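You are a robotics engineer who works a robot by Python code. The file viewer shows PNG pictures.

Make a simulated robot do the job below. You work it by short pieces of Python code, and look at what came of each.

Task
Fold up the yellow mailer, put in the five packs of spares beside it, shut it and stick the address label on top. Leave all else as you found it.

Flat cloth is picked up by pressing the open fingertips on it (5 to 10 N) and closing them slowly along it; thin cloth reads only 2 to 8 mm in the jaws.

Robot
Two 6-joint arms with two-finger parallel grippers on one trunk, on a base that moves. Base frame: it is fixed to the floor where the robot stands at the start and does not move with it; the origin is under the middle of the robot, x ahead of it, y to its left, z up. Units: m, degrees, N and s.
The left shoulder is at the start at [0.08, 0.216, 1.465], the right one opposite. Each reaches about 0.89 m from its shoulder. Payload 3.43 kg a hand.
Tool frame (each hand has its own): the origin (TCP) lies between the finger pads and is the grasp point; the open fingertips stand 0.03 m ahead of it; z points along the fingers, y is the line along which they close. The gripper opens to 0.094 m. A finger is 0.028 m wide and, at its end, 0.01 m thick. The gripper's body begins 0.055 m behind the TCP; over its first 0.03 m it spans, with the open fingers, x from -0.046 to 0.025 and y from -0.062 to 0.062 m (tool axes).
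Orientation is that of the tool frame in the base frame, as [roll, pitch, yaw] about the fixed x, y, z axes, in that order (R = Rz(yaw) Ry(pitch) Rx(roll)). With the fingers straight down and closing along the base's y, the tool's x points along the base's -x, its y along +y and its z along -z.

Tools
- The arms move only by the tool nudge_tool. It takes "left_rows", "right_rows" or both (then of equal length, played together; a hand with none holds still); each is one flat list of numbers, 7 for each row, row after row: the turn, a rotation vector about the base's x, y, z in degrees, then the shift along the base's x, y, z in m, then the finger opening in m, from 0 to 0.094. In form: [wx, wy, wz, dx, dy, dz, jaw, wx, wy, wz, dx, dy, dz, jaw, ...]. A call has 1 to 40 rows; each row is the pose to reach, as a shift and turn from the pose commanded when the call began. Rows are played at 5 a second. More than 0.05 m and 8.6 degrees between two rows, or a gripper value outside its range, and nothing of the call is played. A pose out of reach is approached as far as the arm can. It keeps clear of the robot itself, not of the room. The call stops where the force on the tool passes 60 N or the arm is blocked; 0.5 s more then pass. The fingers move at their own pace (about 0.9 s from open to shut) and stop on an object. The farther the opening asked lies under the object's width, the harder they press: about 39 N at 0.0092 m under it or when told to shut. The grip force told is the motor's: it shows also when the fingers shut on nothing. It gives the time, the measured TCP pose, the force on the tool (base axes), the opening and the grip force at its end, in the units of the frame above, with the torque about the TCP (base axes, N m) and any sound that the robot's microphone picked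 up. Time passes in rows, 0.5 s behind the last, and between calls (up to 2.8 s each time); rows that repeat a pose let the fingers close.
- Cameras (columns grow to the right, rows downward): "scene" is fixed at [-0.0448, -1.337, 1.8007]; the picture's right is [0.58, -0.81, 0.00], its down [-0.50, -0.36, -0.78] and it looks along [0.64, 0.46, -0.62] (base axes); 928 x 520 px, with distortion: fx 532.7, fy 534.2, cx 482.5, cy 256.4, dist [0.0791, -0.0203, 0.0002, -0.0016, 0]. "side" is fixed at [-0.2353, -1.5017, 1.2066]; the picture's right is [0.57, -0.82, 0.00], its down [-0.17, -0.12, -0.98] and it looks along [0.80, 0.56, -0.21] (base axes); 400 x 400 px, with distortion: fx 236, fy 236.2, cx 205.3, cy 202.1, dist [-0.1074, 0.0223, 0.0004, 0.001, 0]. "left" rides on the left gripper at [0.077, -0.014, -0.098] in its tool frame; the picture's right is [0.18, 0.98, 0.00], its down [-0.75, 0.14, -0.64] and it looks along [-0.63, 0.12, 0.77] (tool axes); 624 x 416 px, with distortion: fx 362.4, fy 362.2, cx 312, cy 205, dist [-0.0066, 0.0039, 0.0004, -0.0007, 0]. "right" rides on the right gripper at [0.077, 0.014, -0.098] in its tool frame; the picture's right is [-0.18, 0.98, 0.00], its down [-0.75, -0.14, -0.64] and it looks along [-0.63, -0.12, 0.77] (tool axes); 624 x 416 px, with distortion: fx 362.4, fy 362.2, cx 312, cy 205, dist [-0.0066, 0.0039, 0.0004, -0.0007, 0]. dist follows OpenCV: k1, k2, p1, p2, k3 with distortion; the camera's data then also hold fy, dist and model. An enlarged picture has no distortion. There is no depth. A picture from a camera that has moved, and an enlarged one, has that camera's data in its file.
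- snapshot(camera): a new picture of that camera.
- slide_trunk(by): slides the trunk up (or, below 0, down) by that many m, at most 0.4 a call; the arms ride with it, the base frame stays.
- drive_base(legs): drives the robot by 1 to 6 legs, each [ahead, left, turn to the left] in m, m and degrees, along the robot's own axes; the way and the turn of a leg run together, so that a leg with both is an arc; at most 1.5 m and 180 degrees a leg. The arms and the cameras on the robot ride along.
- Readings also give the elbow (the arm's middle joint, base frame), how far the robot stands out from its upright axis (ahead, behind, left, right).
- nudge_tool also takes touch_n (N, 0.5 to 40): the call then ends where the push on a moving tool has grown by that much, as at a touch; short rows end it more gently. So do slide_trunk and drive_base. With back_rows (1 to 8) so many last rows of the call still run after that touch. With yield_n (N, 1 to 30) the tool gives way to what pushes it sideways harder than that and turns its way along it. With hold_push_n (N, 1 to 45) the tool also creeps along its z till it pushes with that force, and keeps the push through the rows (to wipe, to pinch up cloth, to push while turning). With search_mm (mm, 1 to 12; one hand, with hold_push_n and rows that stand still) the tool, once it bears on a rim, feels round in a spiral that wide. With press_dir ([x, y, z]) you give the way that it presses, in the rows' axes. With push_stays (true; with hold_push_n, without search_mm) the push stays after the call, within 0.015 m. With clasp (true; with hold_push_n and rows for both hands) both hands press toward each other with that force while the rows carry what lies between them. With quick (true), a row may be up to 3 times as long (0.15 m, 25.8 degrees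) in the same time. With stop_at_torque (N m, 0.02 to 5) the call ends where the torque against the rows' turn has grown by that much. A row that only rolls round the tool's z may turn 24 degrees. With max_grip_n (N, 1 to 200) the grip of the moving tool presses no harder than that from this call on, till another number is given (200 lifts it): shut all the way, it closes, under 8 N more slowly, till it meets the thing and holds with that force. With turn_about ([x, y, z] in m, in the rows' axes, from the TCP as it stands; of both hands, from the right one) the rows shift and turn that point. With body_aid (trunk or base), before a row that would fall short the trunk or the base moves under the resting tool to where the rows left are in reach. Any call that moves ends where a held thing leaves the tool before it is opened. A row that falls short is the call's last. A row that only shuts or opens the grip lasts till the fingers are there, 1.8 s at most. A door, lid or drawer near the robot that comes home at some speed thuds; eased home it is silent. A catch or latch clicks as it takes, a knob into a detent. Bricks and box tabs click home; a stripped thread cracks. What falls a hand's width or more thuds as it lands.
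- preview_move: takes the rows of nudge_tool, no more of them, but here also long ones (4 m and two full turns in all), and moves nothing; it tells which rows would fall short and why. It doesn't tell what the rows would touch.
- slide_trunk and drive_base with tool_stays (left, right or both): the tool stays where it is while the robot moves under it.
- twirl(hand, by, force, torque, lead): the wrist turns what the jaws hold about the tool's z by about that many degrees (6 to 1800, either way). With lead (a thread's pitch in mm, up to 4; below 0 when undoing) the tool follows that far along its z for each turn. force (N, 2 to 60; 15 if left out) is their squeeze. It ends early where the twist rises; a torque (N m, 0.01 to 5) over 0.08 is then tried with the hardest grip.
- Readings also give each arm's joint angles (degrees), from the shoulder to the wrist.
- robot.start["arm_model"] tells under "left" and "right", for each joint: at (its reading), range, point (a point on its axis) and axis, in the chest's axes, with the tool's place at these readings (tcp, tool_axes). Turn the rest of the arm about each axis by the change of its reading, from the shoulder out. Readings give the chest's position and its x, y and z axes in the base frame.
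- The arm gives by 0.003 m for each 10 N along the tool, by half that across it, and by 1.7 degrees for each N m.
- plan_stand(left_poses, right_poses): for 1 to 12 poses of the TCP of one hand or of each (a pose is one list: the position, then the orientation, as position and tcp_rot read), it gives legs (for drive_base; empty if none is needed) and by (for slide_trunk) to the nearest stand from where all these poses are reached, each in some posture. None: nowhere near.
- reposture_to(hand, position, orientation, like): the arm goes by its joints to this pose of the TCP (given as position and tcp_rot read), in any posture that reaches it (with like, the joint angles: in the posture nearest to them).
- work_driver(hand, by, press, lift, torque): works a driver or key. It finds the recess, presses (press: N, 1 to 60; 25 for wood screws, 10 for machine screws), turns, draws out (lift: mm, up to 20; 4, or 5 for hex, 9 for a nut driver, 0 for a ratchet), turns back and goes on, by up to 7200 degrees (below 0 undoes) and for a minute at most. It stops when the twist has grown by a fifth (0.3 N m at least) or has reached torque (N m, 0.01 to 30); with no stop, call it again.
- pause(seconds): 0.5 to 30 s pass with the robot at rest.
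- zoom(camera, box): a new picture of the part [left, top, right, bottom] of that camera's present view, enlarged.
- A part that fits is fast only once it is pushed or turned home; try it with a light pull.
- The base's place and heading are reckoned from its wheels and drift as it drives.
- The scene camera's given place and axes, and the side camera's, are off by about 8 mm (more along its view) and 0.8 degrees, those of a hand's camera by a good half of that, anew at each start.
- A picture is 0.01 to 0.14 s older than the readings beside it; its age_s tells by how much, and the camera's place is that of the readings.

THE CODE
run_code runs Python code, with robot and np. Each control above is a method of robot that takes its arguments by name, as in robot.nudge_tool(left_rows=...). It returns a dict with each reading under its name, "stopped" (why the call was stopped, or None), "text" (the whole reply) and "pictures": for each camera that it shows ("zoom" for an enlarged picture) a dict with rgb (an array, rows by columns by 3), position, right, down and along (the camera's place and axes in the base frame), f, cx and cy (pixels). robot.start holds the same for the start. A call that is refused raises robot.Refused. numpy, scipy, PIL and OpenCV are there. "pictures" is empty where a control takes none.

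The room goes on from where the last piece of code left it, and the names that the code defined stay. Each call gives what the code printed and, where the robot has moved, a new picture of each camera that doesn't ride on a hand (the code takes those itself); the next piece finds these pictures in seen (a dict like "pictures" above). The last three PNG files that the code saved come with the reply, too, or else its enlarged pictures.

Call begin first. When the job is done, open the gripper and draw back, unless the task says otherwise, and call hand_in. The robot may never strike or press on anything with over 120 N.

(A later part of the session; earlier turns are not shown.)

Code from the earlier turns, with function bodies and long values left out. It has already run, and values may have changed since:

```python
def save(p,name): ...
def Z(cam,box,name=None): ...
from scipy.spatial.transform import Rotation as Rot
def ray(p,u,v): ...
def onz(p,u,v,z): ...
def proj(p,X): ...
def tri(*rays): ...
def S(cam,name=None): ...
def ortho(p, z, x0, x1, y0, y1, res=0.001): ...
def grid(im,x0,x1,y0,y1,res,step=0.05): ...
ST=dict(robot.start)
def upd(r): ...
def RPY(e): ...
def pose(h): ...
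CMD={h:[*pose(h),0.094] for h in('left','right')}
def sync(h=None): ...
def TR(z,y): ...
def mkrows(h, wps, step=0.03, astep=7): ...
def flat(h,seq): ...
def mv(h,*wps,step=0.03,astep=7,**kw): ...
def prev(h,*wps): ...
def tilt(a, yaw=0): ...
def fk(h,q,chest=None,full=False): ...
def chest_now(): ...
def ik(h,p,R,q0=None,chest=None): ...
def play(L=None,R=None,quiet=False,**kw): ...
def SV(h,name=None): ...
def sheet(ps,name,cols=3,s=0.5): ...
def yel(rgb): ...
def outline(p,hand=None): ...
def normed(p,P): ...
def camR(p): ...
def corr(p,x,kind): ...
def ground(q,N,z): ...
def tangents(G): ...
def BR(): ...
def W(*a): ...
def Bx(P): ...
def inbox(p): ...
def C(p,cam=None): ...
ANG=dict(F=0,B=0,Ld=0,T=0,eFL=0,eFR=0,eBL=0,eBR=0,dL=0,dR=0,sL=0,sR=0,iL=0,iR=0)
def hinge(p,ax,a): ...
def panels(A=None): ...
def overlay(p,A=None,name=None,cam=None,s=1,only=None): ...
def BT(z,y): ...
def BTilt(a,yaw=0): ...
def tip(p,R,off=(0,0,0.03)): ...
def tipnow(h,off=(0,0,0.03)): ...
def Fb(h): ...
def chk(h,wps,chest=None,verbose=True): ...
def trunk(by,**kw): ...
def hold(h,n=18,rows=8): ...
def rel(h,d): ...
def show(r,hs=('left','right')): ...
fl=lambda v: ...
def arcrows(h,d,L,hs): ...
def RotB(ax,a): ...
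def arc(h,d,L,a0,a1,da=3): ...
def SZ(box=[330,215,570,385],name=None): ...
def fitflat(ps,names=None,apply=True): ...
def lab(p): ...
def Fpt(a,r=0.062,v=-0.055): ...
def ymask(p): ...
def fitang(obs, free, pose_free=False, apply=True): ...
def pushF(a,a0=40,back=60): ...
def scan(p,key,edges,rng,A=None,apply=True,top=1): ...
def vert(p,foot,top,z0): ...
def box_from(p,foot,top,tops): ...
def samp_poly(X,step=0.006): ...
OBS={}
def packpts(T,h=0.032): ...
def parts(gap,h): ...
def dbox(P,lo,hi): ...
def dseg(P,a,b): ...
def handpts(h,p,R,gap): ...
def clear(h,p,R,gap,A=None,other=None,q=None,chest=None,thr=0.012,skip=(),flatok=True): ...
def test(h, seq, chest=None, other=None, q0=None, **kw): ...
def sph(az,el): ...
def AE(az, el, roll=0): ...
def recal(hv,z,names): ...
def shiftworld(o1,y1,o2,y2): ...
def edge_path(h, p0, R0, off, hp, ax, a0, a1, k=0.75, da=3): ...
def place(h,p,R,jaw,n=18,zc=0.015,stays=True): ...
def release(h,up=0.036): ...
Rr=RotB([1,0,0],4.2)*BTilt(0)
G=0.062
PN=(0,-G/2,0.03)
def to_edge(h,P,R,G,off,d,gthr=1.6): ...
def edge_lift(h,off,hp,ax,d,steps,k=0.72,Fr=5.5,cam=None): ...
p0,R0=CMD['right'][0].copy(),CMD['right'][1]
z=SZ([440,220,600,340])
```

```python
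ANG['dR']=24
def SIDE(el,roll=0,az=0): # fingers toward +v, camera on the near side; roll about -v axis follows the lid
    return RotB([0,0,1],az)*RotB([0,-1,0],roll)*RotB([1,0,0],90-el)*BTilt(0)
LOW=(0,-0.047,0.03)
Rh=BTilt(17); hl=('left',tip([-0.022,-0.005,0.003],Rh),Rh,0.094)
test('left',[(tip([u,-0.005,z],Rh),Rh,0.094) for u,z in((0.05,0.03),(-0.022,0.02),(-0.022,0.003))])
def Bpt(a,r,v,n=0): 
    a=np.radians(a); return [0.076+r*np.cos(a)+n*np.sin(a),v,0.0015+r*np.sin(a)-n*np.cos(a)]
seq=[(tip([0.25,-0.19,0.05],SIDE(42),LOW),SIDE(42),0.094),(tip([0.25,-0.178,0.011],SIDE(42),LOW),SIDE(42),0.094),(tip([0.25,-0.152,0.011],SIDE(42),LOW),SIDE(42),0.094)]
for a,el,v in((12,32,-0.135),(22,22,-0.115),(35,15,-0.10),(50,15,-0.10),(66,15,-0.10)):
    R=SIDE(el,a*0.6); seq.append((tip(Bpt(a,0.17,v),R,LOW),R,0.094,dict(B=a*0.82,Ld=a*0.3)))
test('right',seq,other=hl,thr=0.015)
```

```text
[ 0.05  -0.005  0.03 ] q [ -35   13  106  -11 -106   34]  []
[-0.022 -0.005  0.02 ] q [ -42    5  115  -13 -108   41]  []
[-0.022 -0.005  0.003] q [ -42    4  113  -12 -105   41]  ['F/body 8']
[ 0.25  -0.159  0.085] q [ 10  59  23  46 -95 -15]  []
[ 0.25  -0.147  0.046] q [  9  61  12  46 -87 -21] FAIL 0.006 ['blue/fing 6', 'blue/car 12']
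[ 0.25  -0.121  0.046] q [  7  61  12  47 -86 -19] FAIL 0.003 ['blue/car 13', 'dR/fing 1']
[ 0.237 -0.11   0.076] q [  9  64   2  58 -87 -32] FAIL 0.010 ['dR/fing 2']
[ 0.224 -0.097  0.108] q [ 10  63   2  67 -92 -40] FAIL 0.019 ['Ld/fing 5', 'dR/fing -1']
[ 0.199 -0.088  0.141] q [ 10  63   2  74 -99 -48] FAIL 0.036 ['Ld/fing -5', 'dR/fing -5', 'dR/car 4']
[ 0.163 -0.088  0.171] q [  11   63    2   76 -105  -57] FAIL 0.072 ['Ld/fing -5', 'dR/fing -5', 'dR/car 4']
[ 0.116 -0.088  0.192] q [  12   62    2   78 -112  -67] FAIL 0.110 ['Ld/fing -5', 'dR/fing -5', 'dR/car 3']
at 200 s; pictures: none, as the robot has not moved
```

```python
_ik=ik
def ik(h,p,R,q0=None,chest=None):
    q,e=_ik(h,p,R,q0,chest)
    if e>1e-3 or q[3]<14:
        s=q.copy(); s[1]=30; s[3]=70; q2,e2=_ik(h,p,R,s,chest)
        if e2<=e+1e-5: return q2,e2
    return q,e
def mkseq(az,u0,el0):
    R0=SIDE(el0,0,az)
    seq=[(tip([u0,-0.19,0.05],R0,LOW),R0,0.094),(tip([u0,-0.18,0.011],R0,LOW),R0,0.094),(tip([u0,-0.154,0.011],R0,LOW),R0,0.094)]
    for a,el,v in((12,34,-0.137),(22,25,-0.12),(35,15,-0.105),(50,12,-0.105),(66,10,-0.105)):
        R=SIDE(el,a*0.6,az); seq.append((tip(Bpt(a,u0-0.078,v),R,LOW),R,0.094,dict(B=a*0.82,Ld=a*0.3)))
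    return seq
for az,u0,el0 in((-12,0.25,46),(-20,0.25,50)):
    print(az); test('right',mkseq(az,u0,el0),other=hl,thr=0.015)
print(Bx(OBS['blue']).min(0),Bx(OBS['blue']).max(0))
```

```text
-12
[ 0.257 -0.157  0.083] q [ 10  47  49  44 -95   3]  []
[ 0.257 -0.147  0.044] q [  9  47  42  44 -89  -1]  ['blue/fing 5']
[ 0.257 -0.121  0.044] q [  6  45  45  44 -89   2]  ['dR/fing -1']
[ 0.245 -0.11   0.076] q [  8  38  58  56 -89  -1]  ['dR/fing -1']
[ 0.23  -0.099  0.107] q [  9  33  66  65 -89  -4]  ['dR/fing -5']
[ 0.204 -0.09   0.143] q [ 11  28  73  76 -90 -10]  ['Ld/fing -5', 'dR/fing -5', 'dR/car 8']
[ 0.166 -0.091  0.173] q [ 12  22  86  79 -91 -13]  ['Ld/fing -4', 'dR/fing -6', 'dR/car 10']
[ 0.119 -0.091  0.194] q [ 14  15  98  83 -93 -17]  ['Ld/fing -4', 'dR/fing -7', 'dR/car 9']
-20
[ 0.262 -0.156  0.08 ] q [  8  43  58  40 -93  13]  []
[ 0.262 -0.146  0.041] q [  7  42  52  39 -88  10]  []
[ 0.262 -0.12   0.041] q [  5  41  54  39 -87  12]  ['dR/fing -2']
[ 0.249 -0.111  0.076] q [  8  33  66  54 -84   6]  ['dR/fing -4']
[ 0.233 -0.098  0.107] q [  9  28  74  63 -83   2]  ['Ld/fing 6', 'dR/fing -8']
[ 0.206 -0.088  0.143] q [ 10  23  81  73 -82  -5]  ['Ld/fing -5', 'dR/fing -9', 'dR/car 6']
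[ 0.168 -0.088  0.173] q [ 11  17  93  76 -84  -8]  ['Ld/fing -4', 'dR/fing -9', 'dR/car 8']
[ 0.121 -0.087  0.194] q [ 13  10 104  79 -85 -14]  ['Ld/fing -3', 'dR/fing -9', 'dR/car 11']
[ 0.1573 -0.2836  0.01  ] [ 0.2399 -0.2306  0.032 ]
at 200 s; pictures: none, as the robot has not moved
```

```python
release('left')
mv('left',(tip([0.10,0.02,0.03],Rh),Rh,0.094),(tip([0.02,-0.005,0.02],Rh),Rh,0.094),quiet=True)
HOLDOFF=(0.012,0,0.03)
def place(h,p,R,jaw,n=18,zc=0.015,stays=True,z0=0.012):
    sync(h); t=tipnow(h); assert t[2]>0.008
    mv(h,(tip([p[0],p[1],max(zc,t[2])],R),R,jaw),(tip([p[0],p[1],z0],R),R,jaw),(None,None,None,1),quiet=True)
    r=mv(h,(rel(h,[0,0,-0.016]),None,None),step=0.002,touch_n=3,quiet=True)
    if stays: return mv(h,(None,None,None,8),hold_push_n=n,push_stays=True,press_dir=[0,0,-1])
place('left',[-0.02,-0.005],Rh,0.094,n=32,z0=0.015)
z=SZ(); fitflat([z],['R','base','B'])
seq=mkseq(-15,0.254,50); sync('right')
mv('right',(tip([0.254,-0.2,0.08],seq[0][1],LOW),seq[0][1],0.094),(tip([0.254,-0.181,0.045],seq[0][1],LOW),None,None),(None,None,None,1))
pr=SV('right'); overlay(pr,name='a.png',s=1.5); z=SZ([440,220,600,340]); overlay(z,name='b.png')
```

```text
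L tip [-0.0191 -0.0022  0.0065] rot [-179.7, 17.0, -172.8] F [-0.4  0.5  1.2] gap 0.0938 g 0.0 q [ -42    4    0  114  -12 -106   41]
  > stopped in row 6 (left hand): touch
L tip [-0.0195 -0.002   0.0071] rot [-179.9, 17.6, -172.9] F [ 1.3  2.8 33. ] gap 0.0937 g 0.1 q [ -42    3    0  114  -13 -105   41]
fit [-0.0004  0.0004] -0.1050976121311363 738 1968 0.3374878955877575
{'o': array([ 0.6615, -0.6324,  0.8   ]), 'yaw': np.float64(7.106962444585291)}
R tip [ 0.2619 -0.1473  0.0787] rot [140.0, 0.0, 172.4] F [ 0.5 -1.3  0.4] gap 0.0938 g 0.0 q [  8  45   0  53  40 -94   8]
at 212 s; pictures: scene, side, a.png, b.png
```

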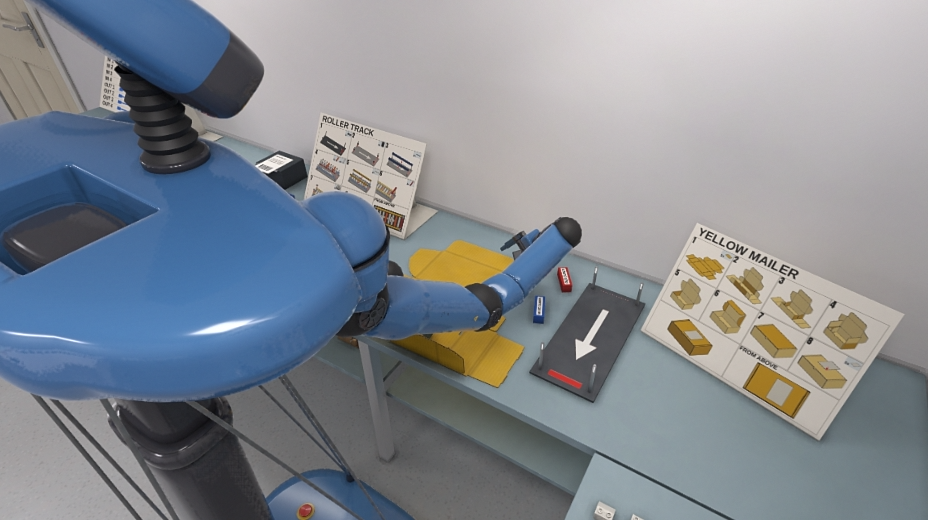

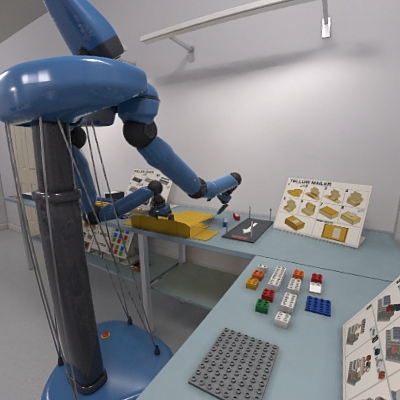

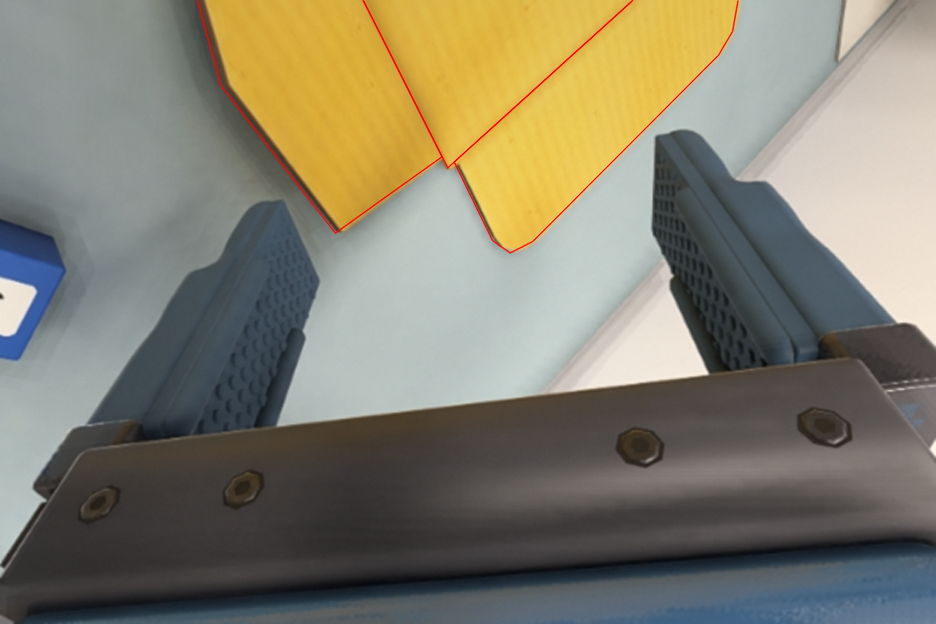

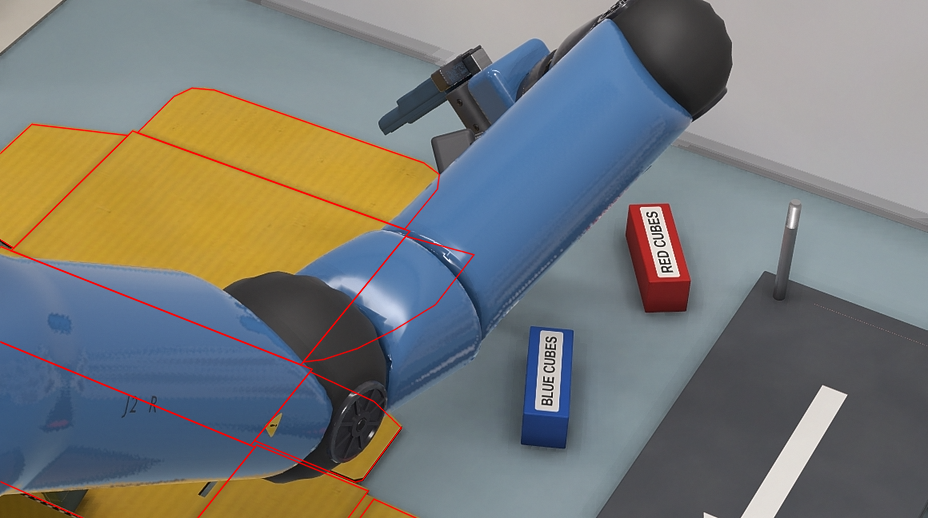

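```python
r=mv('right',(seq[1][0],seq[1][1],None),step=0.005,touch_n=4); print(tipnow('right',LOW))
ims=[]
if not r['bad']:
    r=mv('right',(seq[2][0],seq[2][1],None),step=0.006); ims.append(SV('right'))
    for s in seq[3:6]:
        r=mv('right',(s[0],s[1],None),(None,None,None,2),step=0.008,astep=3); ims.append(SV('right'))
        if r['bad']: break
    sheet(ims,'a.png',2,0.9)
```

```text
R tip [ 0.2623 -0.1447  0.0421] rot [140.0, 0.1, 172.4] F [-0.5  0.4 -0.8] gap 0.0938 g 0.0 q [  7  46   0  46  40 -89   4]
[ 0.2532 -0.1796  0.0119]
R tip [ 0.2619 -0.1209  0.0422] rot [140.1, 0.1, 172.3] F [ 0.7 -2.1  0.3] gap 0.0939 g 0.7 q [  5  44   0  49  40 -88   7]
R tip [ 0.2485 -0.111   0.0782] rot [124.6, 7.4, 172.2] F [-0.6 -3.  -0.3] gap 0.0937 g 1.1 q [  8  36   0  62  55 -88   2]
R tip [ 0.2336 -0.0974  0.1112] rot [115.3, 13.6, 172.2] F [-1.3 -2.4 -1.4] gap 0.0938 g 0.8 q [  9  31   0  70  64 -87  -2]
R tip [ 0.2054 -0.088   0.1466] rot [105.2, 21.1, 172.4] F [-0.1 -0.2  0. ] gap 0.0938 g 0.1 q [ 10  26   0  77  75 -87  -7]
at 220 s; pictures: scene, side, a.png
```

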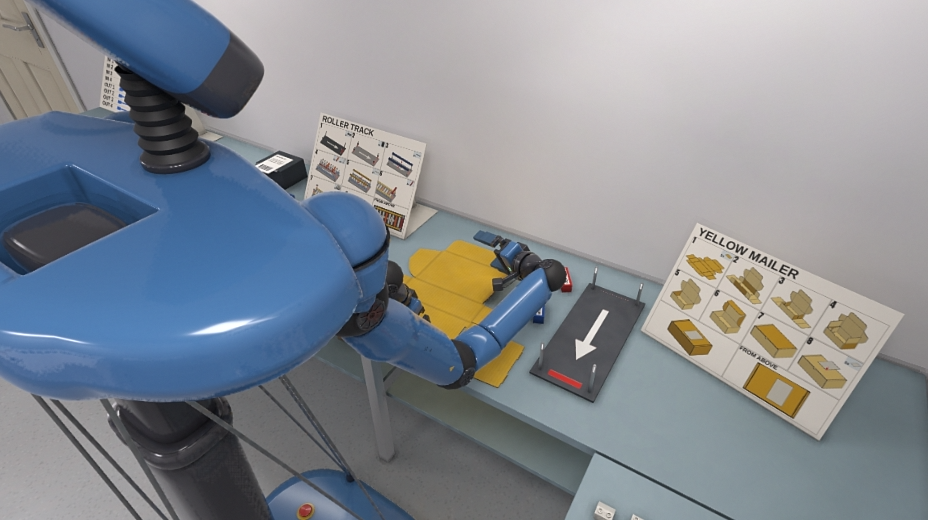

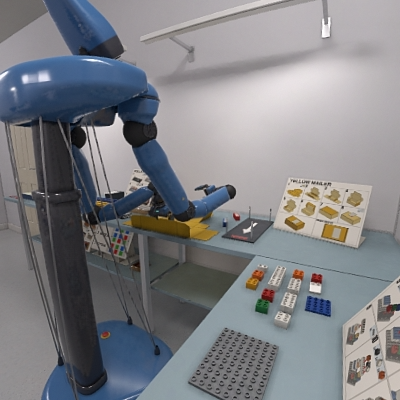

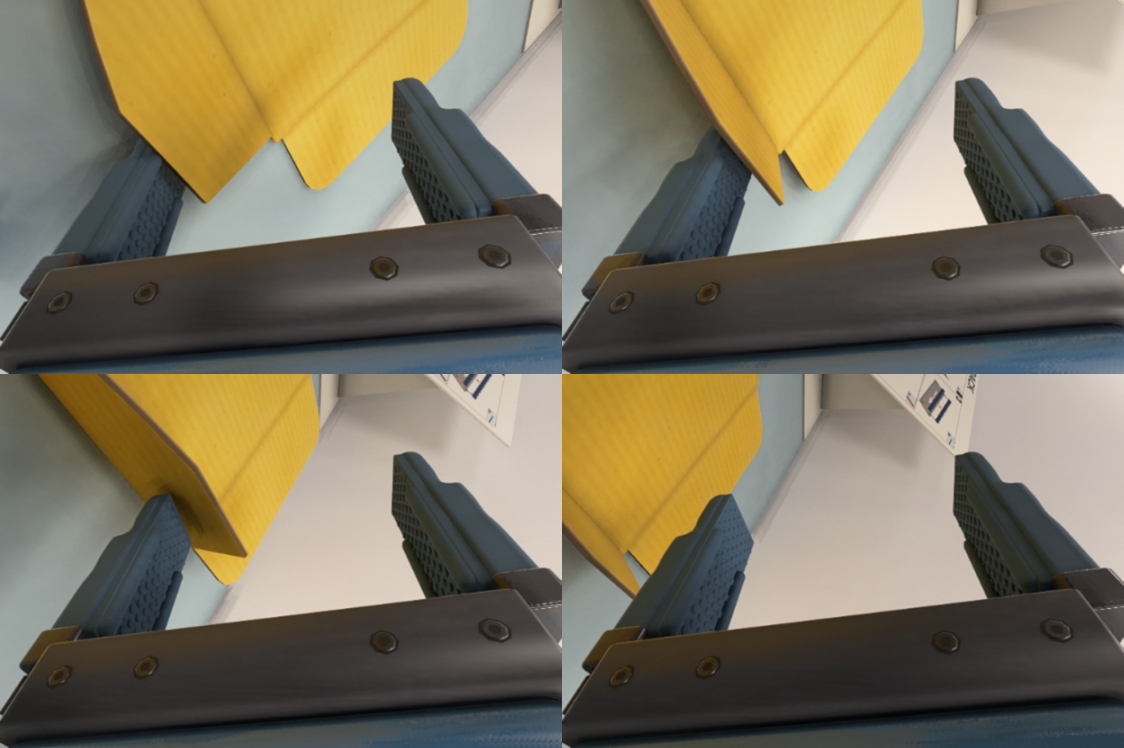

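```python
R=SIDE(45,0,-15)
mv('right',(tip([0.24,-0.19,0.11],R,LOW),R,None),(tip([0.245,-0.2,0.06],R,LOW),R,None),(None,None,None,1))
pr=SV('right'); 
ANG['dR']=48
scan(pr,'dR',[('dR',4,5)],np.arange(20,80,1.0)); overlay(pr,name='a.png',s=1.5); z=SZ([380,220,600,380]); overlay(z,name='b.png')
```

```text
R tip [ 0.2546 -0.1681  0.0925] rot [135.0, 0.2, 172.4] F [-0.2 -0.1  0.6] gap 0.0938 g 0.1 q [ 11  44   0  56  45 -97   7]
dR 58.0 score 0.86 median 0.93
at 222 s; pictures: scene, side, a.png, b.png
```

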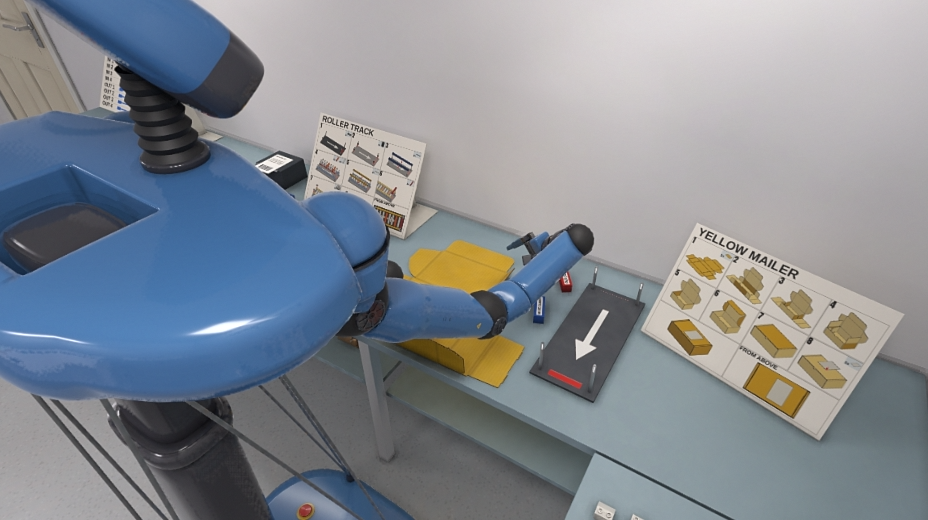

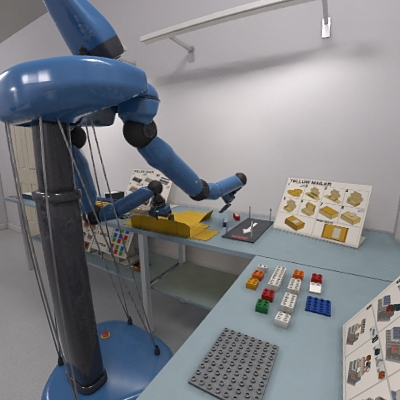

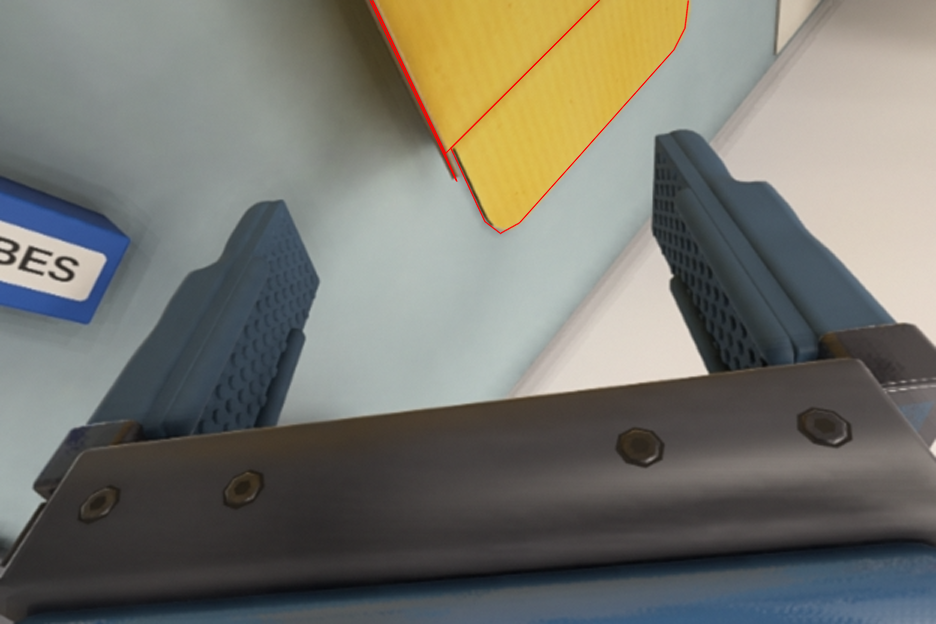

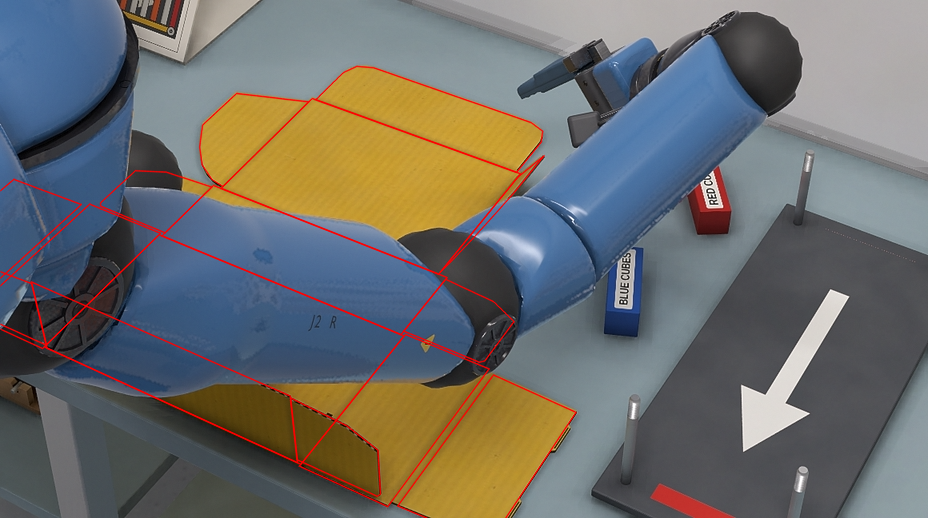

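```python
def frames(A=None):
    a=dict(ANG); a.update(A or {}); h=0.0015; T={'base':np.eye(4)}
    T['F']=hinge([-.076,0,h],[0,1,0],a['F']); T['B']=hinge([.076,0,h],[0,-1,0],a['B'])
    T['Ld']=T['B']@hinge([.152,0,h],[0,-1,0],a['Ld']); T['T']=T['Ld']@hinge([.301,0,h],[0,-1,0],a['T'])
    for s,n in((1,'L'),(-1,'R')):
        T['eF'+n]=T['F']@hinge([0,s*.118,h],[s,0,0],a['eF'+n]); T['eB'+n]=T['B']@hinge([0,s*.118,h],[s,0,0],a['eB'+n])
        T['d'+n]=T['Ld']@hinge([0,s*.110,h],[s,0,0],a['d'+n]); T['s'+n]=hinge([0,s*.121,h],[s,0,0],a['s'+n])
        T['i'+n]=T['s'+n]@hinge([0,s*.197,h],[s,0,0],a['i'+n]/2)@hinge([0,s*.203,h],[s,0,0],a['i'+n]/2)
    return T
def onpanel(n,P,Rflat,A=None,off=(0,0,0.03)):
    T=frames(A)[n]; R=BR()*Rot.from_matrix(T[:3,:3])*BR().inv()*Rflat
    return tip((T@np.r_[P,1])[:3],R,off),R
def dpose(B,Ld,d,psi=-6,v=-0.140):
    A=dict(B=B,Ld=Ld,dR=d); p,R=onpanel('dR',[0.24,v,0.0015],SIDE(0,0,psi),A); return p,R,0.003,A
hl=('left',*pose('left'),0.094)
path=[(0,0,58),(15,0,50),(35,0,38),(55,0,25),(75,0,10),(90,0,0),(100,0,-18),(115,-10,-10),(132,-22,-10)]
test('right',[dpose(*x) for x in path],other=hl,thr=0.02,skip=('dR',))
# lid against left hand
for B,Ld in((100,0),(110,0),(120,-10),(132,-22),(132,-30)): print(B,Ld,clear('left',*pose('left'),0.094,dict(B=B,Ld=Ld,dR=0),q=ST['left_joint angles'],thr=0.02))
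```

```text
[ 0.24  -0.126  0.027] q [  3  42  54  32 -93  -3]  []
[ 0.228 -0.129  0.066] q [  7  31  74  43 -91  -8]  []
[ 0.2   -0.134  0.111] q [ 13  22  85  61 -87 -23]  []
[ 0.16  -0.137  0.143] q [ 18  18  85  81 -90 -45]  ['posts/fore 15']
[ 0.113 -0.14   0.161] q [  20   20   77   95 -102  -67]  ['posts/fore -11']
[ 0.076 -0.14   0.165] q [  20   21   73   99 -113  -82]  ['posts/fore -16']
[ 0.057 -0.139  0.165] q [  17   22   74   98 -115  -90] FAIL 0.052 ['posts/fore -6']
[ 0.026 -0.14   0.157] q [  20   15   82   99 -115  -93] FAIL 0.035 ['posts/fore -15']
[-0.    -0.14   0.142] q [  21   11   86   98 -115  -99] FAIL 0.041 ['posts/fore -20']
100 0 ['F/body 11']
110 0 ['F/body 11']
120 -10 ['F/body 11', 'T/fore 18']
132 -22 ['F/body 11', 'Ld/wrist 6', 'T/fore 3']
132 -30 ['F/body 11', 'Ld/body 16']
at 222 s; pictures: none, as the robot has not moved
```

```python
path=[(0,0,58,-4),(15,0,50,0),(35,0,35,6),(50,0,18,12),(62,0,2,20),(70,0,-8,26),(80,0,0,30),(90,0,8,33),(100,0,18,36),(110,0,25,40)]
for dz in (0,0.05):
    cp,cR=chest_now(); print(dz)
    test('right',[dpose(*x) for x in path],chest=(cp+[0,0,dz],cR),other=hl,thr=0.035,skip=('dR',))
```

```text
0
[ 0.24  -0.126  0.027] q [  3  44  50  32 -93  -4]  ['blue/body 34']
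[ 0.228 -0.129  0.066] q [  7  36  67  42 -95  -9]  []
[ 0.2   -0.135  0.11 ] q [ 13  31  75  59 -98 -24]  []
[ 0.174 -0.139  0.133] q [  15   33   67   71 -106  -44]  []
[ 0.152 -0.14   0.147] q [  15   39   58   73 -115  -62] FAIL 0.009 []
[ 0.136 -0.14   0.154] q [  13   38   61   72 -115  -71] FAIL 0.040 []
[ 0.104 -0.14   0.163] q [  15   27   87   70 -115  -67] FAIL 0.028 []
[ 0.072 -0.14   0.165] q [  17   19  105   67 -115  -66] FAIL 0.008 []
[ 0.038 -0.139  0.161] q [  20    7  121   63 -109  -67]  []
[ 0.008 -0.137  0.151] q [ 22  -6 131  60 -99 -74]  []
0.05
[ 0.24  -0.126  0.027] q [  3  46  38  32 -84  -9]  ['blue/body 34']
[ 0.228 -0.129  0.066] q [  7  35  59  42 -89 -15]  []
[ 0.2   -0.135  0.11 ] q [ 13  30  67  58 -93 -32]  []
[ 0.174 -0.139  0.133] q [  15   34   58   69 -103  -52]  []
[ 0.152 -0.14   0.147] q [  15   41   45   68 -114  -73]  []
[ 0.136 -0.14   0.154] q [  13   58   14   57 -115 -100] FAIL 0.019 []
[ 0.104 -0.14   0.163] q [  15   27   79   65 -115  -75] FAIL 0.016 []
[ 0.072 -0.14   0.165] q [  17   17   99   63 -114  -74]  []
[ 0.038 -0.139  0.161] q [  20    3  115   61 -104  -76]  []
[ 0.008 -0.137  0.151] q [ 22  -9 125  59 -94 -83]  []
at 222 s; pictures: none, as the robot has not moved
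```

```python
cp,cR=chest_now()
for dz in (0,0.04):
  for d in(-16,-6,3):
    ok=[]
    for B in(30,40,50,60,75):
        for psi in(-10,0,8,16,24,32):
            p,R,g,A=dpose(B,0,d,psi); q,e=ik('right',p,R,[15,30,0,65,70,-100,-45],(cp+[0,0,dz],cR))
            if e<1e-3 and q[3]>22 and not clear('right',p,R,g,A,None,q,(cp+[0,0,dz],cR),thr=0.015,skip=('dR',)): ok.append((B,psi,int(q[3]),int(q[5])))
    print(dz,d,ok)
```

```text
0 -16 []
0 -6 [(60, 0, 26, -114)]
0 3 [(50, 8, 34, -110), (50, 16, 29, -112), (50, 24, 22, -113), (60, 8, 54, -111), (60, 16, 54, -114), (75, 8, 73, -112), (75, 16, 76, -114)]
0.04 -16 []
0.04 -6 []
0.04 3 [(60, 0, 42, -107), (60, 8, 44, -109), (60, 16, 45, -112), (60, 24, 46, -114), (75, 8, 66, -111), (75, 16, 69, -113)]
at 222 s; pictures: none, as the robot has not moved
```

```python
p,R,_,_=dpose(0,0,58,-4); 
mv('right',(p-R.apply([0,0,0.05]),R,0.04),(p,R,0.04),step=0.012)
r=mv('right',(None,None,0.0,7),max_grip_n=15)
ims=[SV('right')]
def dpath(pts,da=3):
    out=[]
    for a,b in zip(pts[:-1],pts[1:]):
        a=np.array(a,float);b=np.array(b,float); n=int(np.ceil(np.abs(b-a).max()/da))
        for t in np.linspace(0,1,n+1)[1:]:
            p,R,_,_=dpose(*(a+(b-a)*t)); out.append((p,R,0.0,1))
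    return out
path=[(0,0,58,-4),(15,0,50,0),(35,0,36,6),(55,0,18,12)]
for a,b in zip(path[:-1],path[1:]):
    r=mv('right',*dpath([a,b]),(None,None,None,2)); print(r['right_moment']); ims.append(SV('right'))
    if r['bad'] or r['right_finger_gap']<0.0003: break
sheet(ims,'a.png',2,0.9); z=SZ([380,180,600,380]); overlay(z,dict(B=b[0],dR=b[2]),name='b.png')
```

```text
R tip [ 0.2394 -0.1262  0.0284] rot [147.9, 3.2, -174.8] F [-0.   0.7 -0.5] gap 0.0405 g 0.0 q [  4  44   0  51  32 -94  -4]
R tip [ 0.2394 -0.1274  0.0301] rot [148.0, 3.4, -174.9] F [-0.7 -0.9  0. ] gap 0.0068 g 20.1 q [  4  43   0  52  32 -94  -4]
R tip [ 0.2271 -0.1286  0.0674] rot [140.2, 15.2, -173.2] F [-1.4  1.7 -4. ] gap 0.0068 g 20.5 q [  7  35   0  69  42 -96  -8]
[0.04, -0.15, -0.31]
R tip [ 0.1968 -0.133   0.1078] rot [129.1, 31.2, -167.8] F [-4.7  2.8 -7.8] gap 0.0069 g 21.0 q [ 12  29   0  78  58 -98 -23]
[0.09, 0.03, -0.39]
R tip [ 0.1612 -0.1382  0.1408] rot [121.9, 49.7, -156.1] F [-1.3  0.2 -8.9] gap 0.0069 g 20.9 q [  16   29    0   75   73 -105  -44]
[0.16, 0.15, -0.4]
at 233 s; pictures: scene, side, a.png, b.png
```

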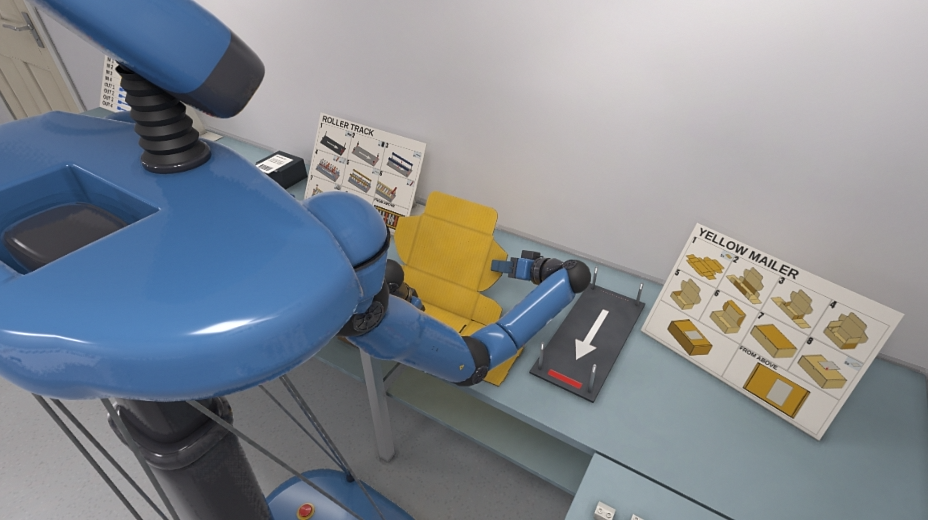

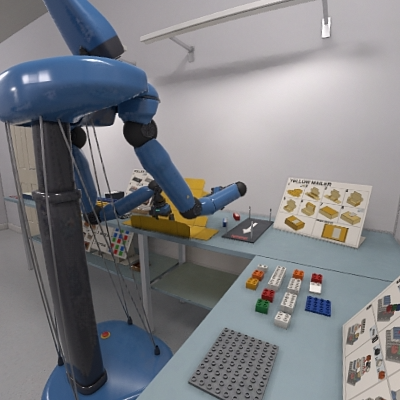

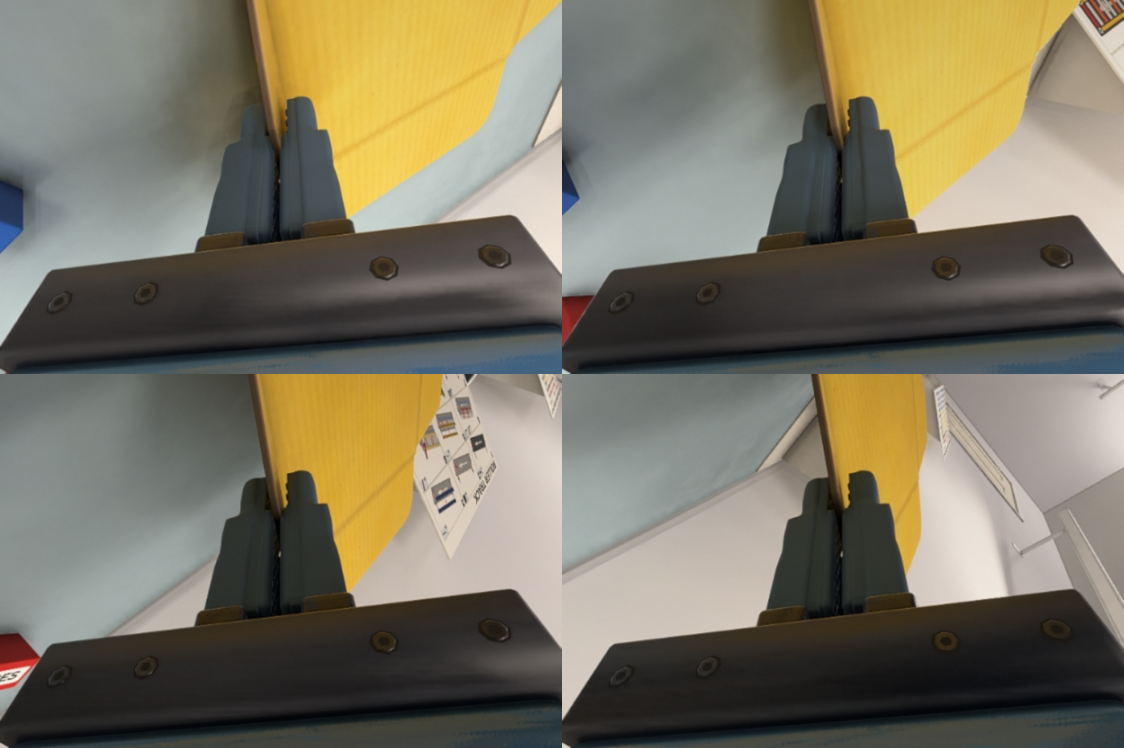

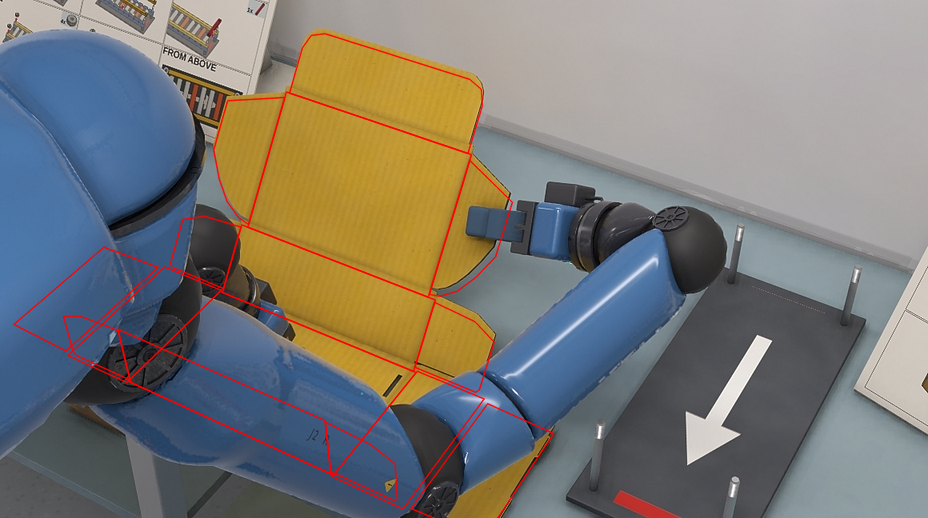

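```python
UG=0.236
def dpose(B,Ld,d,psi=-6,v=-0.140):
    A=dict(B=B,Ld=Ld,dR=d); p,R=onpanel('dR',[UG,v,0.0015],SIDE(0,0,psi),A); return p,R,0.003,A
path=[(55,0,18,12),(56,0,17,12),(70,0,12,18),(85,0,16,26),(100,0,22,34)]
test('right',[dpose(*x) for x in path],other=hl,thr=0.03,skip=('dR',))
ims=[]
for a,b in zip(path[:-1],path[1:]):
    r=mv('right',*dpath([a,b]),(None,None,None,2)); print(r['right_moment'],Fb('left').round(1))
    if r['bad'] or r['right_finger_gap']<0.0003: break
    rad=np.array([np.cos(np.radians(b[0])),0,np.sin(np.radians(b[0]))]); UG+=np.clip(Fb('right')@rad/3000,-0.003,0.003); print(UG)
z=SZ([380,150,600,380]); overlay(z,dict(B=b[0],dR=b[2]),name='b.png')
```

```text
[ 0.16  -0.139  0.138] q [  16   30   74   73 -106  -45]  []
[ 0.158 -0.139  0.139] q [  16   30   74   73 -106  -46]  []
[ 0.125 -0.139  0.154] q [  17   26   83   74 -111  -55]  []
[ 0.082 -0.139  0.162] q [  19   17  104   70 -111  -60]  []
[ 0.037 -0.138  0.157] q [  21    4  122   64 -105  -67]  []
R tip [ 0.1587 -0.139   0.14  ] rot [121.4, 50.9, -155.3] F [-1.8 -0.7 -8.4] gap 0.0069 g 20.4 q [  16   29    0   74   74 -106  -46]
[0.12, -0.01, -0.39] [ 2.8  4.1 30.4]
0.2333434980549639
R tip [ 0.1247 -0.1402  0.1512] rot [136.8, 60.8, -135.4] F [ 0.3 -5.7 -8.5] gap 0.0069 g 20.7 q [  18   26    0   83   74 -111  -56]
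[0.16, 0.04, -0.36] [ 3.7  7.1 33. ]
0.23071517760390348
R tip [ 0.0825 -0.1415  0.1563] rot [169.9, 62.5, -108.9] F [ 2.6 -9.6 -8.9] gap 0.0069 g 20.4 q [  19   16    0  104   69 -110  -60]
[0.14, -0.18, -0.52] [ 2.2  9.5 34. ]
0.22783628094454234
R tip [ 0.0423 -0.143   0.1499] rot [-161.9, 59.0, -90.7] F [  3.9 -10.5  -6.7] gap 0.0074 g 21.7 q [  21    4    0  121   63 -103  -68]
[0.46, -0.01, -0.51] [ 0.8  8.2 32.2]
0.22540909688731578
at 238 s; pictures: scene, side, b.png
```

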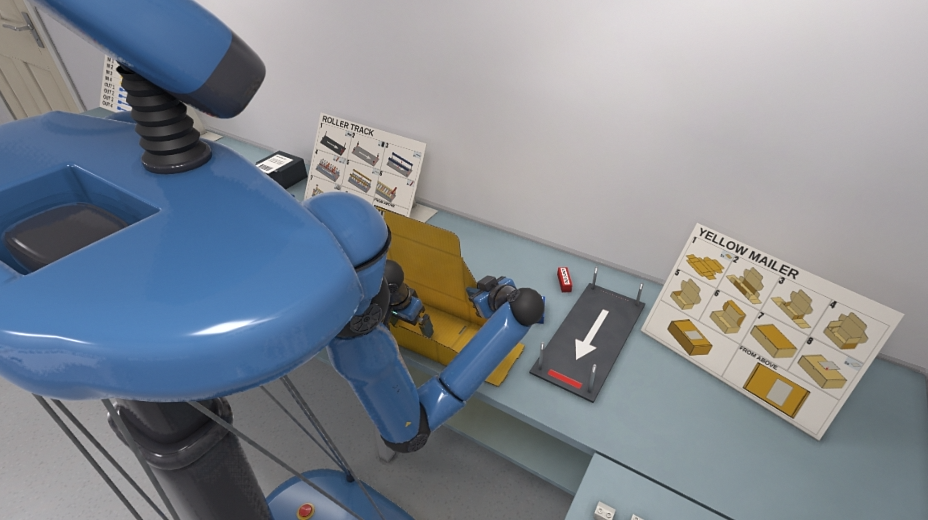

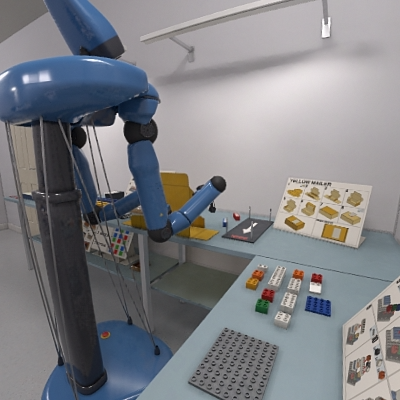

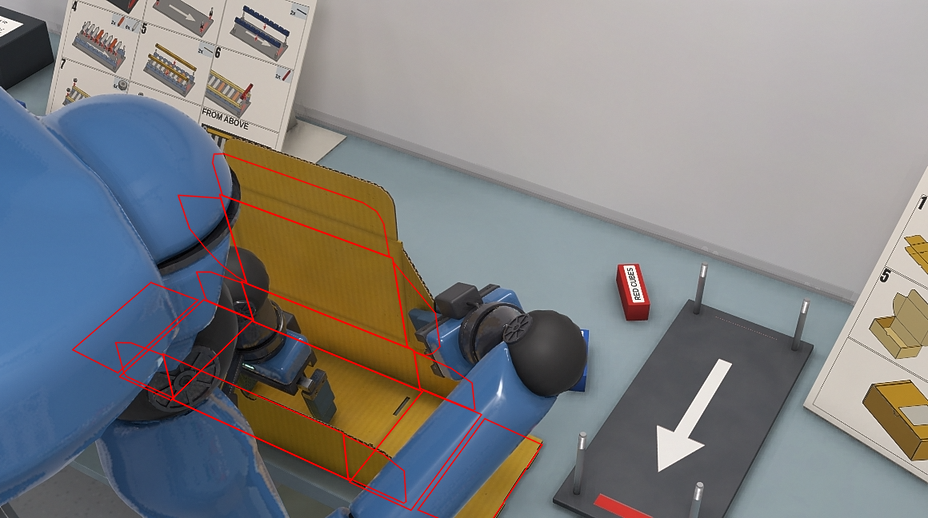

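```python
r=mv('right',(None,None,0.03,4),max_grip_n=200)
UG=0.232
w=[(p,R,0.04,1) for p,R,_,_ in dpath([(100,0,22,34),(85,0,26,26),(62,0,32,18)],4)]
r=mv('right',*w)
p,R=CMD['right'][:2]
r=mv('right',(p-R.apply([0,0,0.05]),R,0.04)); sync('right')
Rv=SIDE(35,0,-25)
print(chk('right',[(tip([0.12,-0.24,0.13],Rv),Rv,0)]))
mv('right',(tip([0.12,-0.24,0.13],Rv),Rv,0),(None,None,None,2))
z=SZ([380,150,600,380]); ANG.update(B=55,dR=35)
pr=SV('right'); overlay(pr,name='a.png',s=1.5); overlay(z,name='b.png'); pl=SV('left'); overlay(pl,name='c.png',s=1.5)
```

```text
R tip [ 0.0427 -0.1437  0.1503] rot [-162.7, 59.4, -92.7] F [ 0.7 -0.5  0.6] gap 0.0298 g 0.5 q [  22    3    0  121   63 -102  -67]
R tip [ 0.1343 -0.1346  0.1478] rot [142.0, 49.9, -148.6] F [0.7 0.2 0. ] gap 0.0397 g 0.1 q [  15   20    0   98   62 -103  -37]
R tip [ 0.1163 -0.1751  0.1729] rot [142.1, 49.9, -148.6] F [-0.4 -0.1  1.2] gap 0.0397 g 0.1 q [  21   22    0  101   65 -109  -35]
right ok [  27.   22.    0.   95.   60. -109.   20.]
True
R tip [ 0.1224 -0.2403  0.1322] rot [125.3, -0.1, 161.9] F [ 0.6 -0.4 -0.6] gap 0.0 g 30.1 q [  26   22    0   95   59 -109   20]
at 247 s; pictures: scene, side, a.png, b.png, c.png
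```

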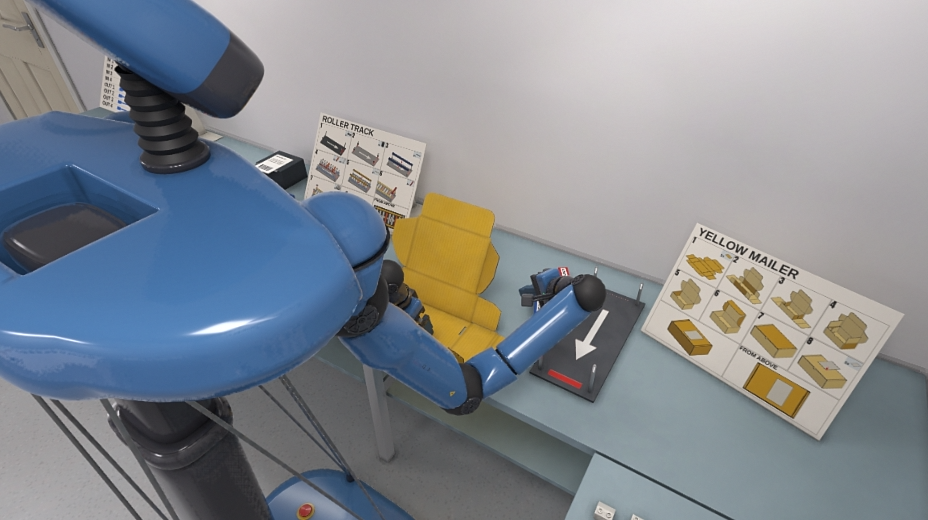

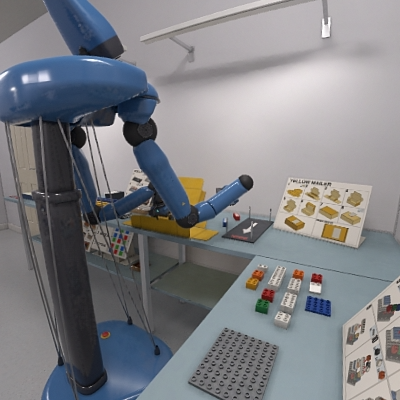

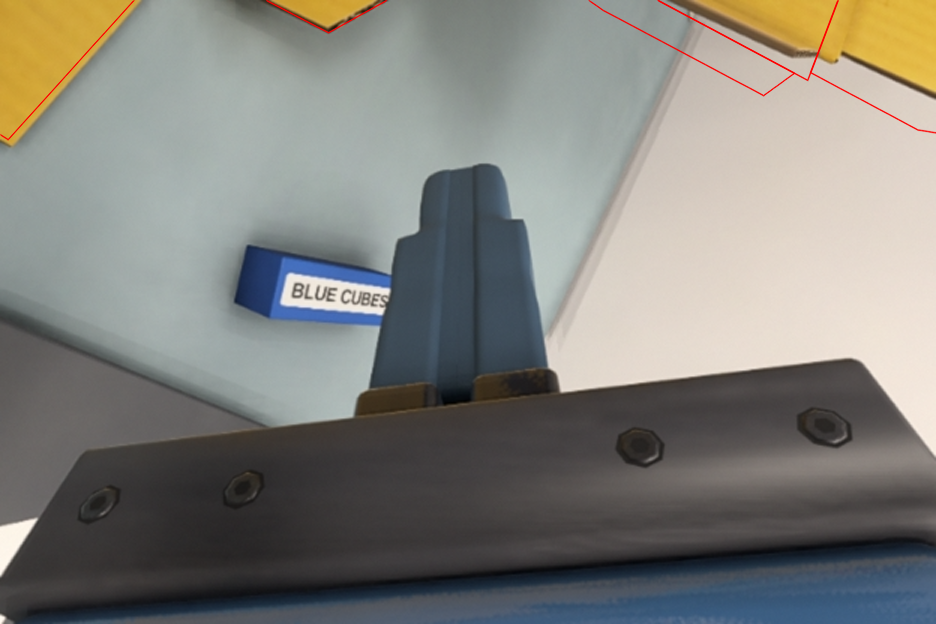

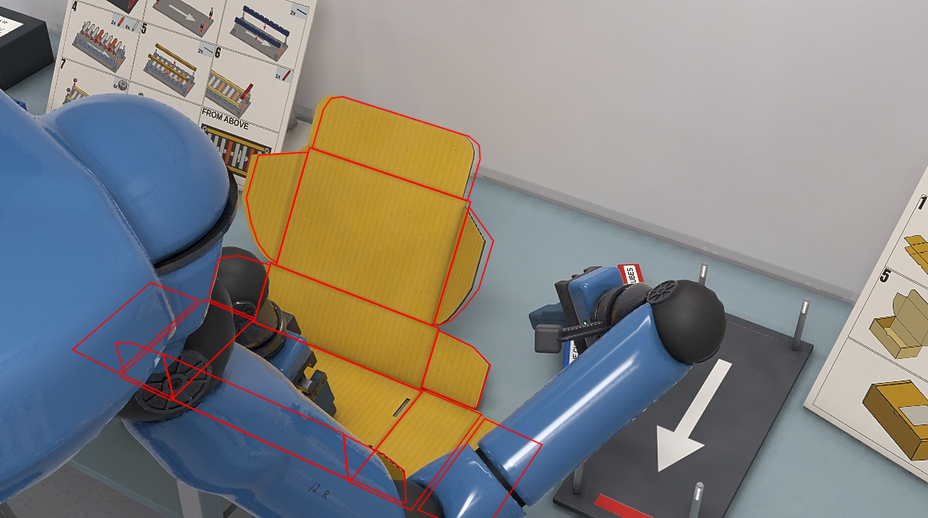

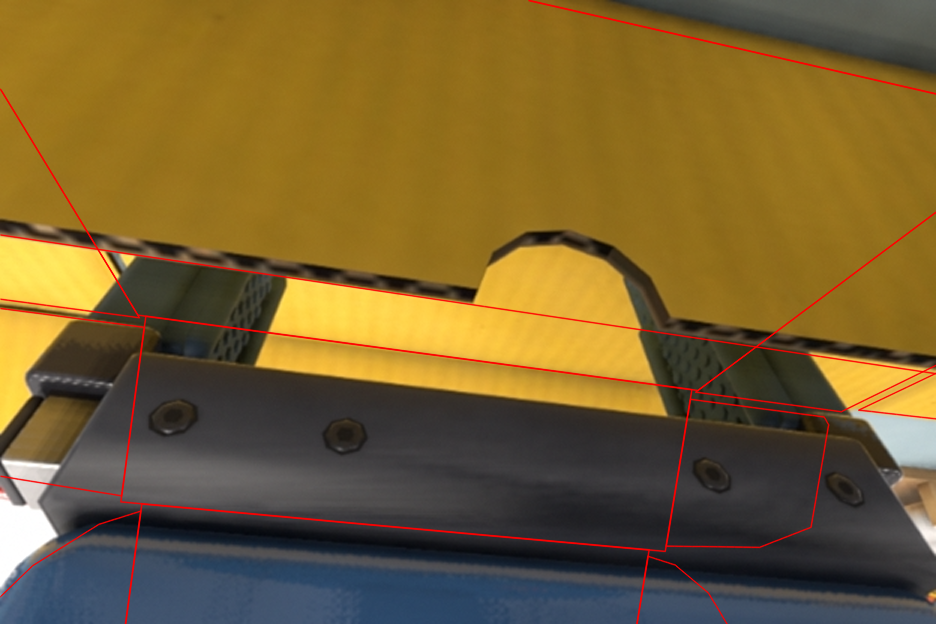

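```python
fitflat([z],['R','base'])
fitang([(z,'Ld',1,(464,200)),(z,'Ld',2,(308,149)),(z,'B',1,(437,331)),(z,'dR',5,(485,242))],['B','Ld','dR'])
cp,cR=chest_now()
def search(h,f,grid,chest=None,q0=None,thr=0.012,other=None,skip=(),maxn=40,fing=True):
    import itertools; out=[]
    for g in itertools.product(*grid):
        ok=True; q=q0; info=[]
        for p,R,gap,A in f(*g):
            q,e=ik(h,p,R,q,chest)
            if e>1e-3 or q[3]<22 or abs(q[5])>113.5 or abs(q[6])>168: ok=False;break
            c=[x for x in clear(h,p,R,gap,A,other,q,chest,thr=thr,skip=skip) if fing or '/fing' not in x]
            if c: ok=False;break
        if ok: out.append(g)
    print(len(out),out[:maxn]); return out
def twist(psi,Ld):
    for d in(46,10,-30):
        A=dict(B=85,Ld=Ld,dR=d); p,R=onpanel('dR',[0.25,-0.148,0.0015],SIDE(0,0,psi),A); yield p,R,0.003,A
for dz in(0.12,0.22):
    search('right',twist,[(45,60,75,90),(0,10,20)],(cp+[0,0,dz],cR),[10,20,0,100,20,-100,-60],skip=('dR',))
```

```text
fit [-0.0005 -0.0002] 0.3181561094810683 77 1684 0.2755393109013636
{'o': array([ 0.661 , -0.6326,  0.8   ]), 'yaw': np.float64(7.4251185540663585)}
{'B': 56.8, 'Ld': 0.2, 'dR': 40.1} [] res [ 2.8  1.1 -3.4 -2.2  0.4 -3.2  0.3 -1.6]
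0 []
8 [(45, 10), (45, 20), (60, 0), (60, 10), (60, 20), (75, 0), (75, 10), (75, 20)]
at 247 s; pictures: none, as the robot has not moved
```

```python
TIPC=np.array([[x,y,0.03] for x in(-.014,.014) for y in(-.0105,.0105)])
def touchpose(P,nrm,R,soft=0.003):
    # P box-frame point on the panel, nrm box-frame push direction; put the leading part of the shut fingertip there
    n=BR().apply(np.array(nrm,float)); c=R.apply(TIPC); s=c@n; w=np.exp((s-s.max())/soft); w/=w.sum()
    off=w@c; off=off+n*(s.max()-off@n)
    return W(P)-off
def backpose(a,az,el,roll,r=0.064,v=-0.10):
    R=AE(az,el,roll); n=[-np.sin(np.radians(a)),0,np.cos(np.radians(a))]
    return touchpose(Bpt(a,r,v,0.0015),n,R),R
def Ldof(a): return min(0,(132-60-a)) if a>72 else 0
q0=[15,30,0,65,70,-100,0]
for dz in(0,0.06):
  for a in(57,70,90,110,135):
    res=[]
    for az in(60,70,80,90):
        for el in(15,25,35,45,55):
            for roll in(60,90,135,180):
                p,R=backpose(a,az,el,roll); q,e=ik('right',p,R,q0,(cp+[0,0,dz],cR))
                if e>1e-3 or q[3]<22 or abs(q[5])>113.5: continue
                c=clear('right',p,R,0,dict(B=a,Ld=Ldof(a),dR=42),None,q,(cp+[0,0,dz],cR),thr=0.008,skip=('B',))
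                c=[x for x in c if not('/fing' in x and int(x.split()[1])>=-8)]
                if not c: res.append((az,el,roll))
    print(dz,a,res)
```

```text
0 57 [(60, 25, 135), (60, 35, 180)]
0 70 [(60, 25, 135), (60, 25, 180), (70, 25, 135)]
0 90 [(60, 15, 180), (60, 25, 135)]
0 110 [(60, 15, 135), (60, 15, 180), (60, 25, 135), (70, 25, 135), (90, 25, 180)]
0 135 []
0.06 57 [(60, 25, 135), (60, 35, 180)]
0.06 70 [(60, 25, 135), (60, 25, 180), (70, 25, 135)]
0.06 90 [(60, 15, 180), (60, 25, 135)]
0.06 110 [(60, 15, 135), (60, 15, 180), (60, 25, 135), (70, 25, 135), (90, 25, 180)]
0.06 135 []
at 247 s; pictures: none, as the robot has not moved
```

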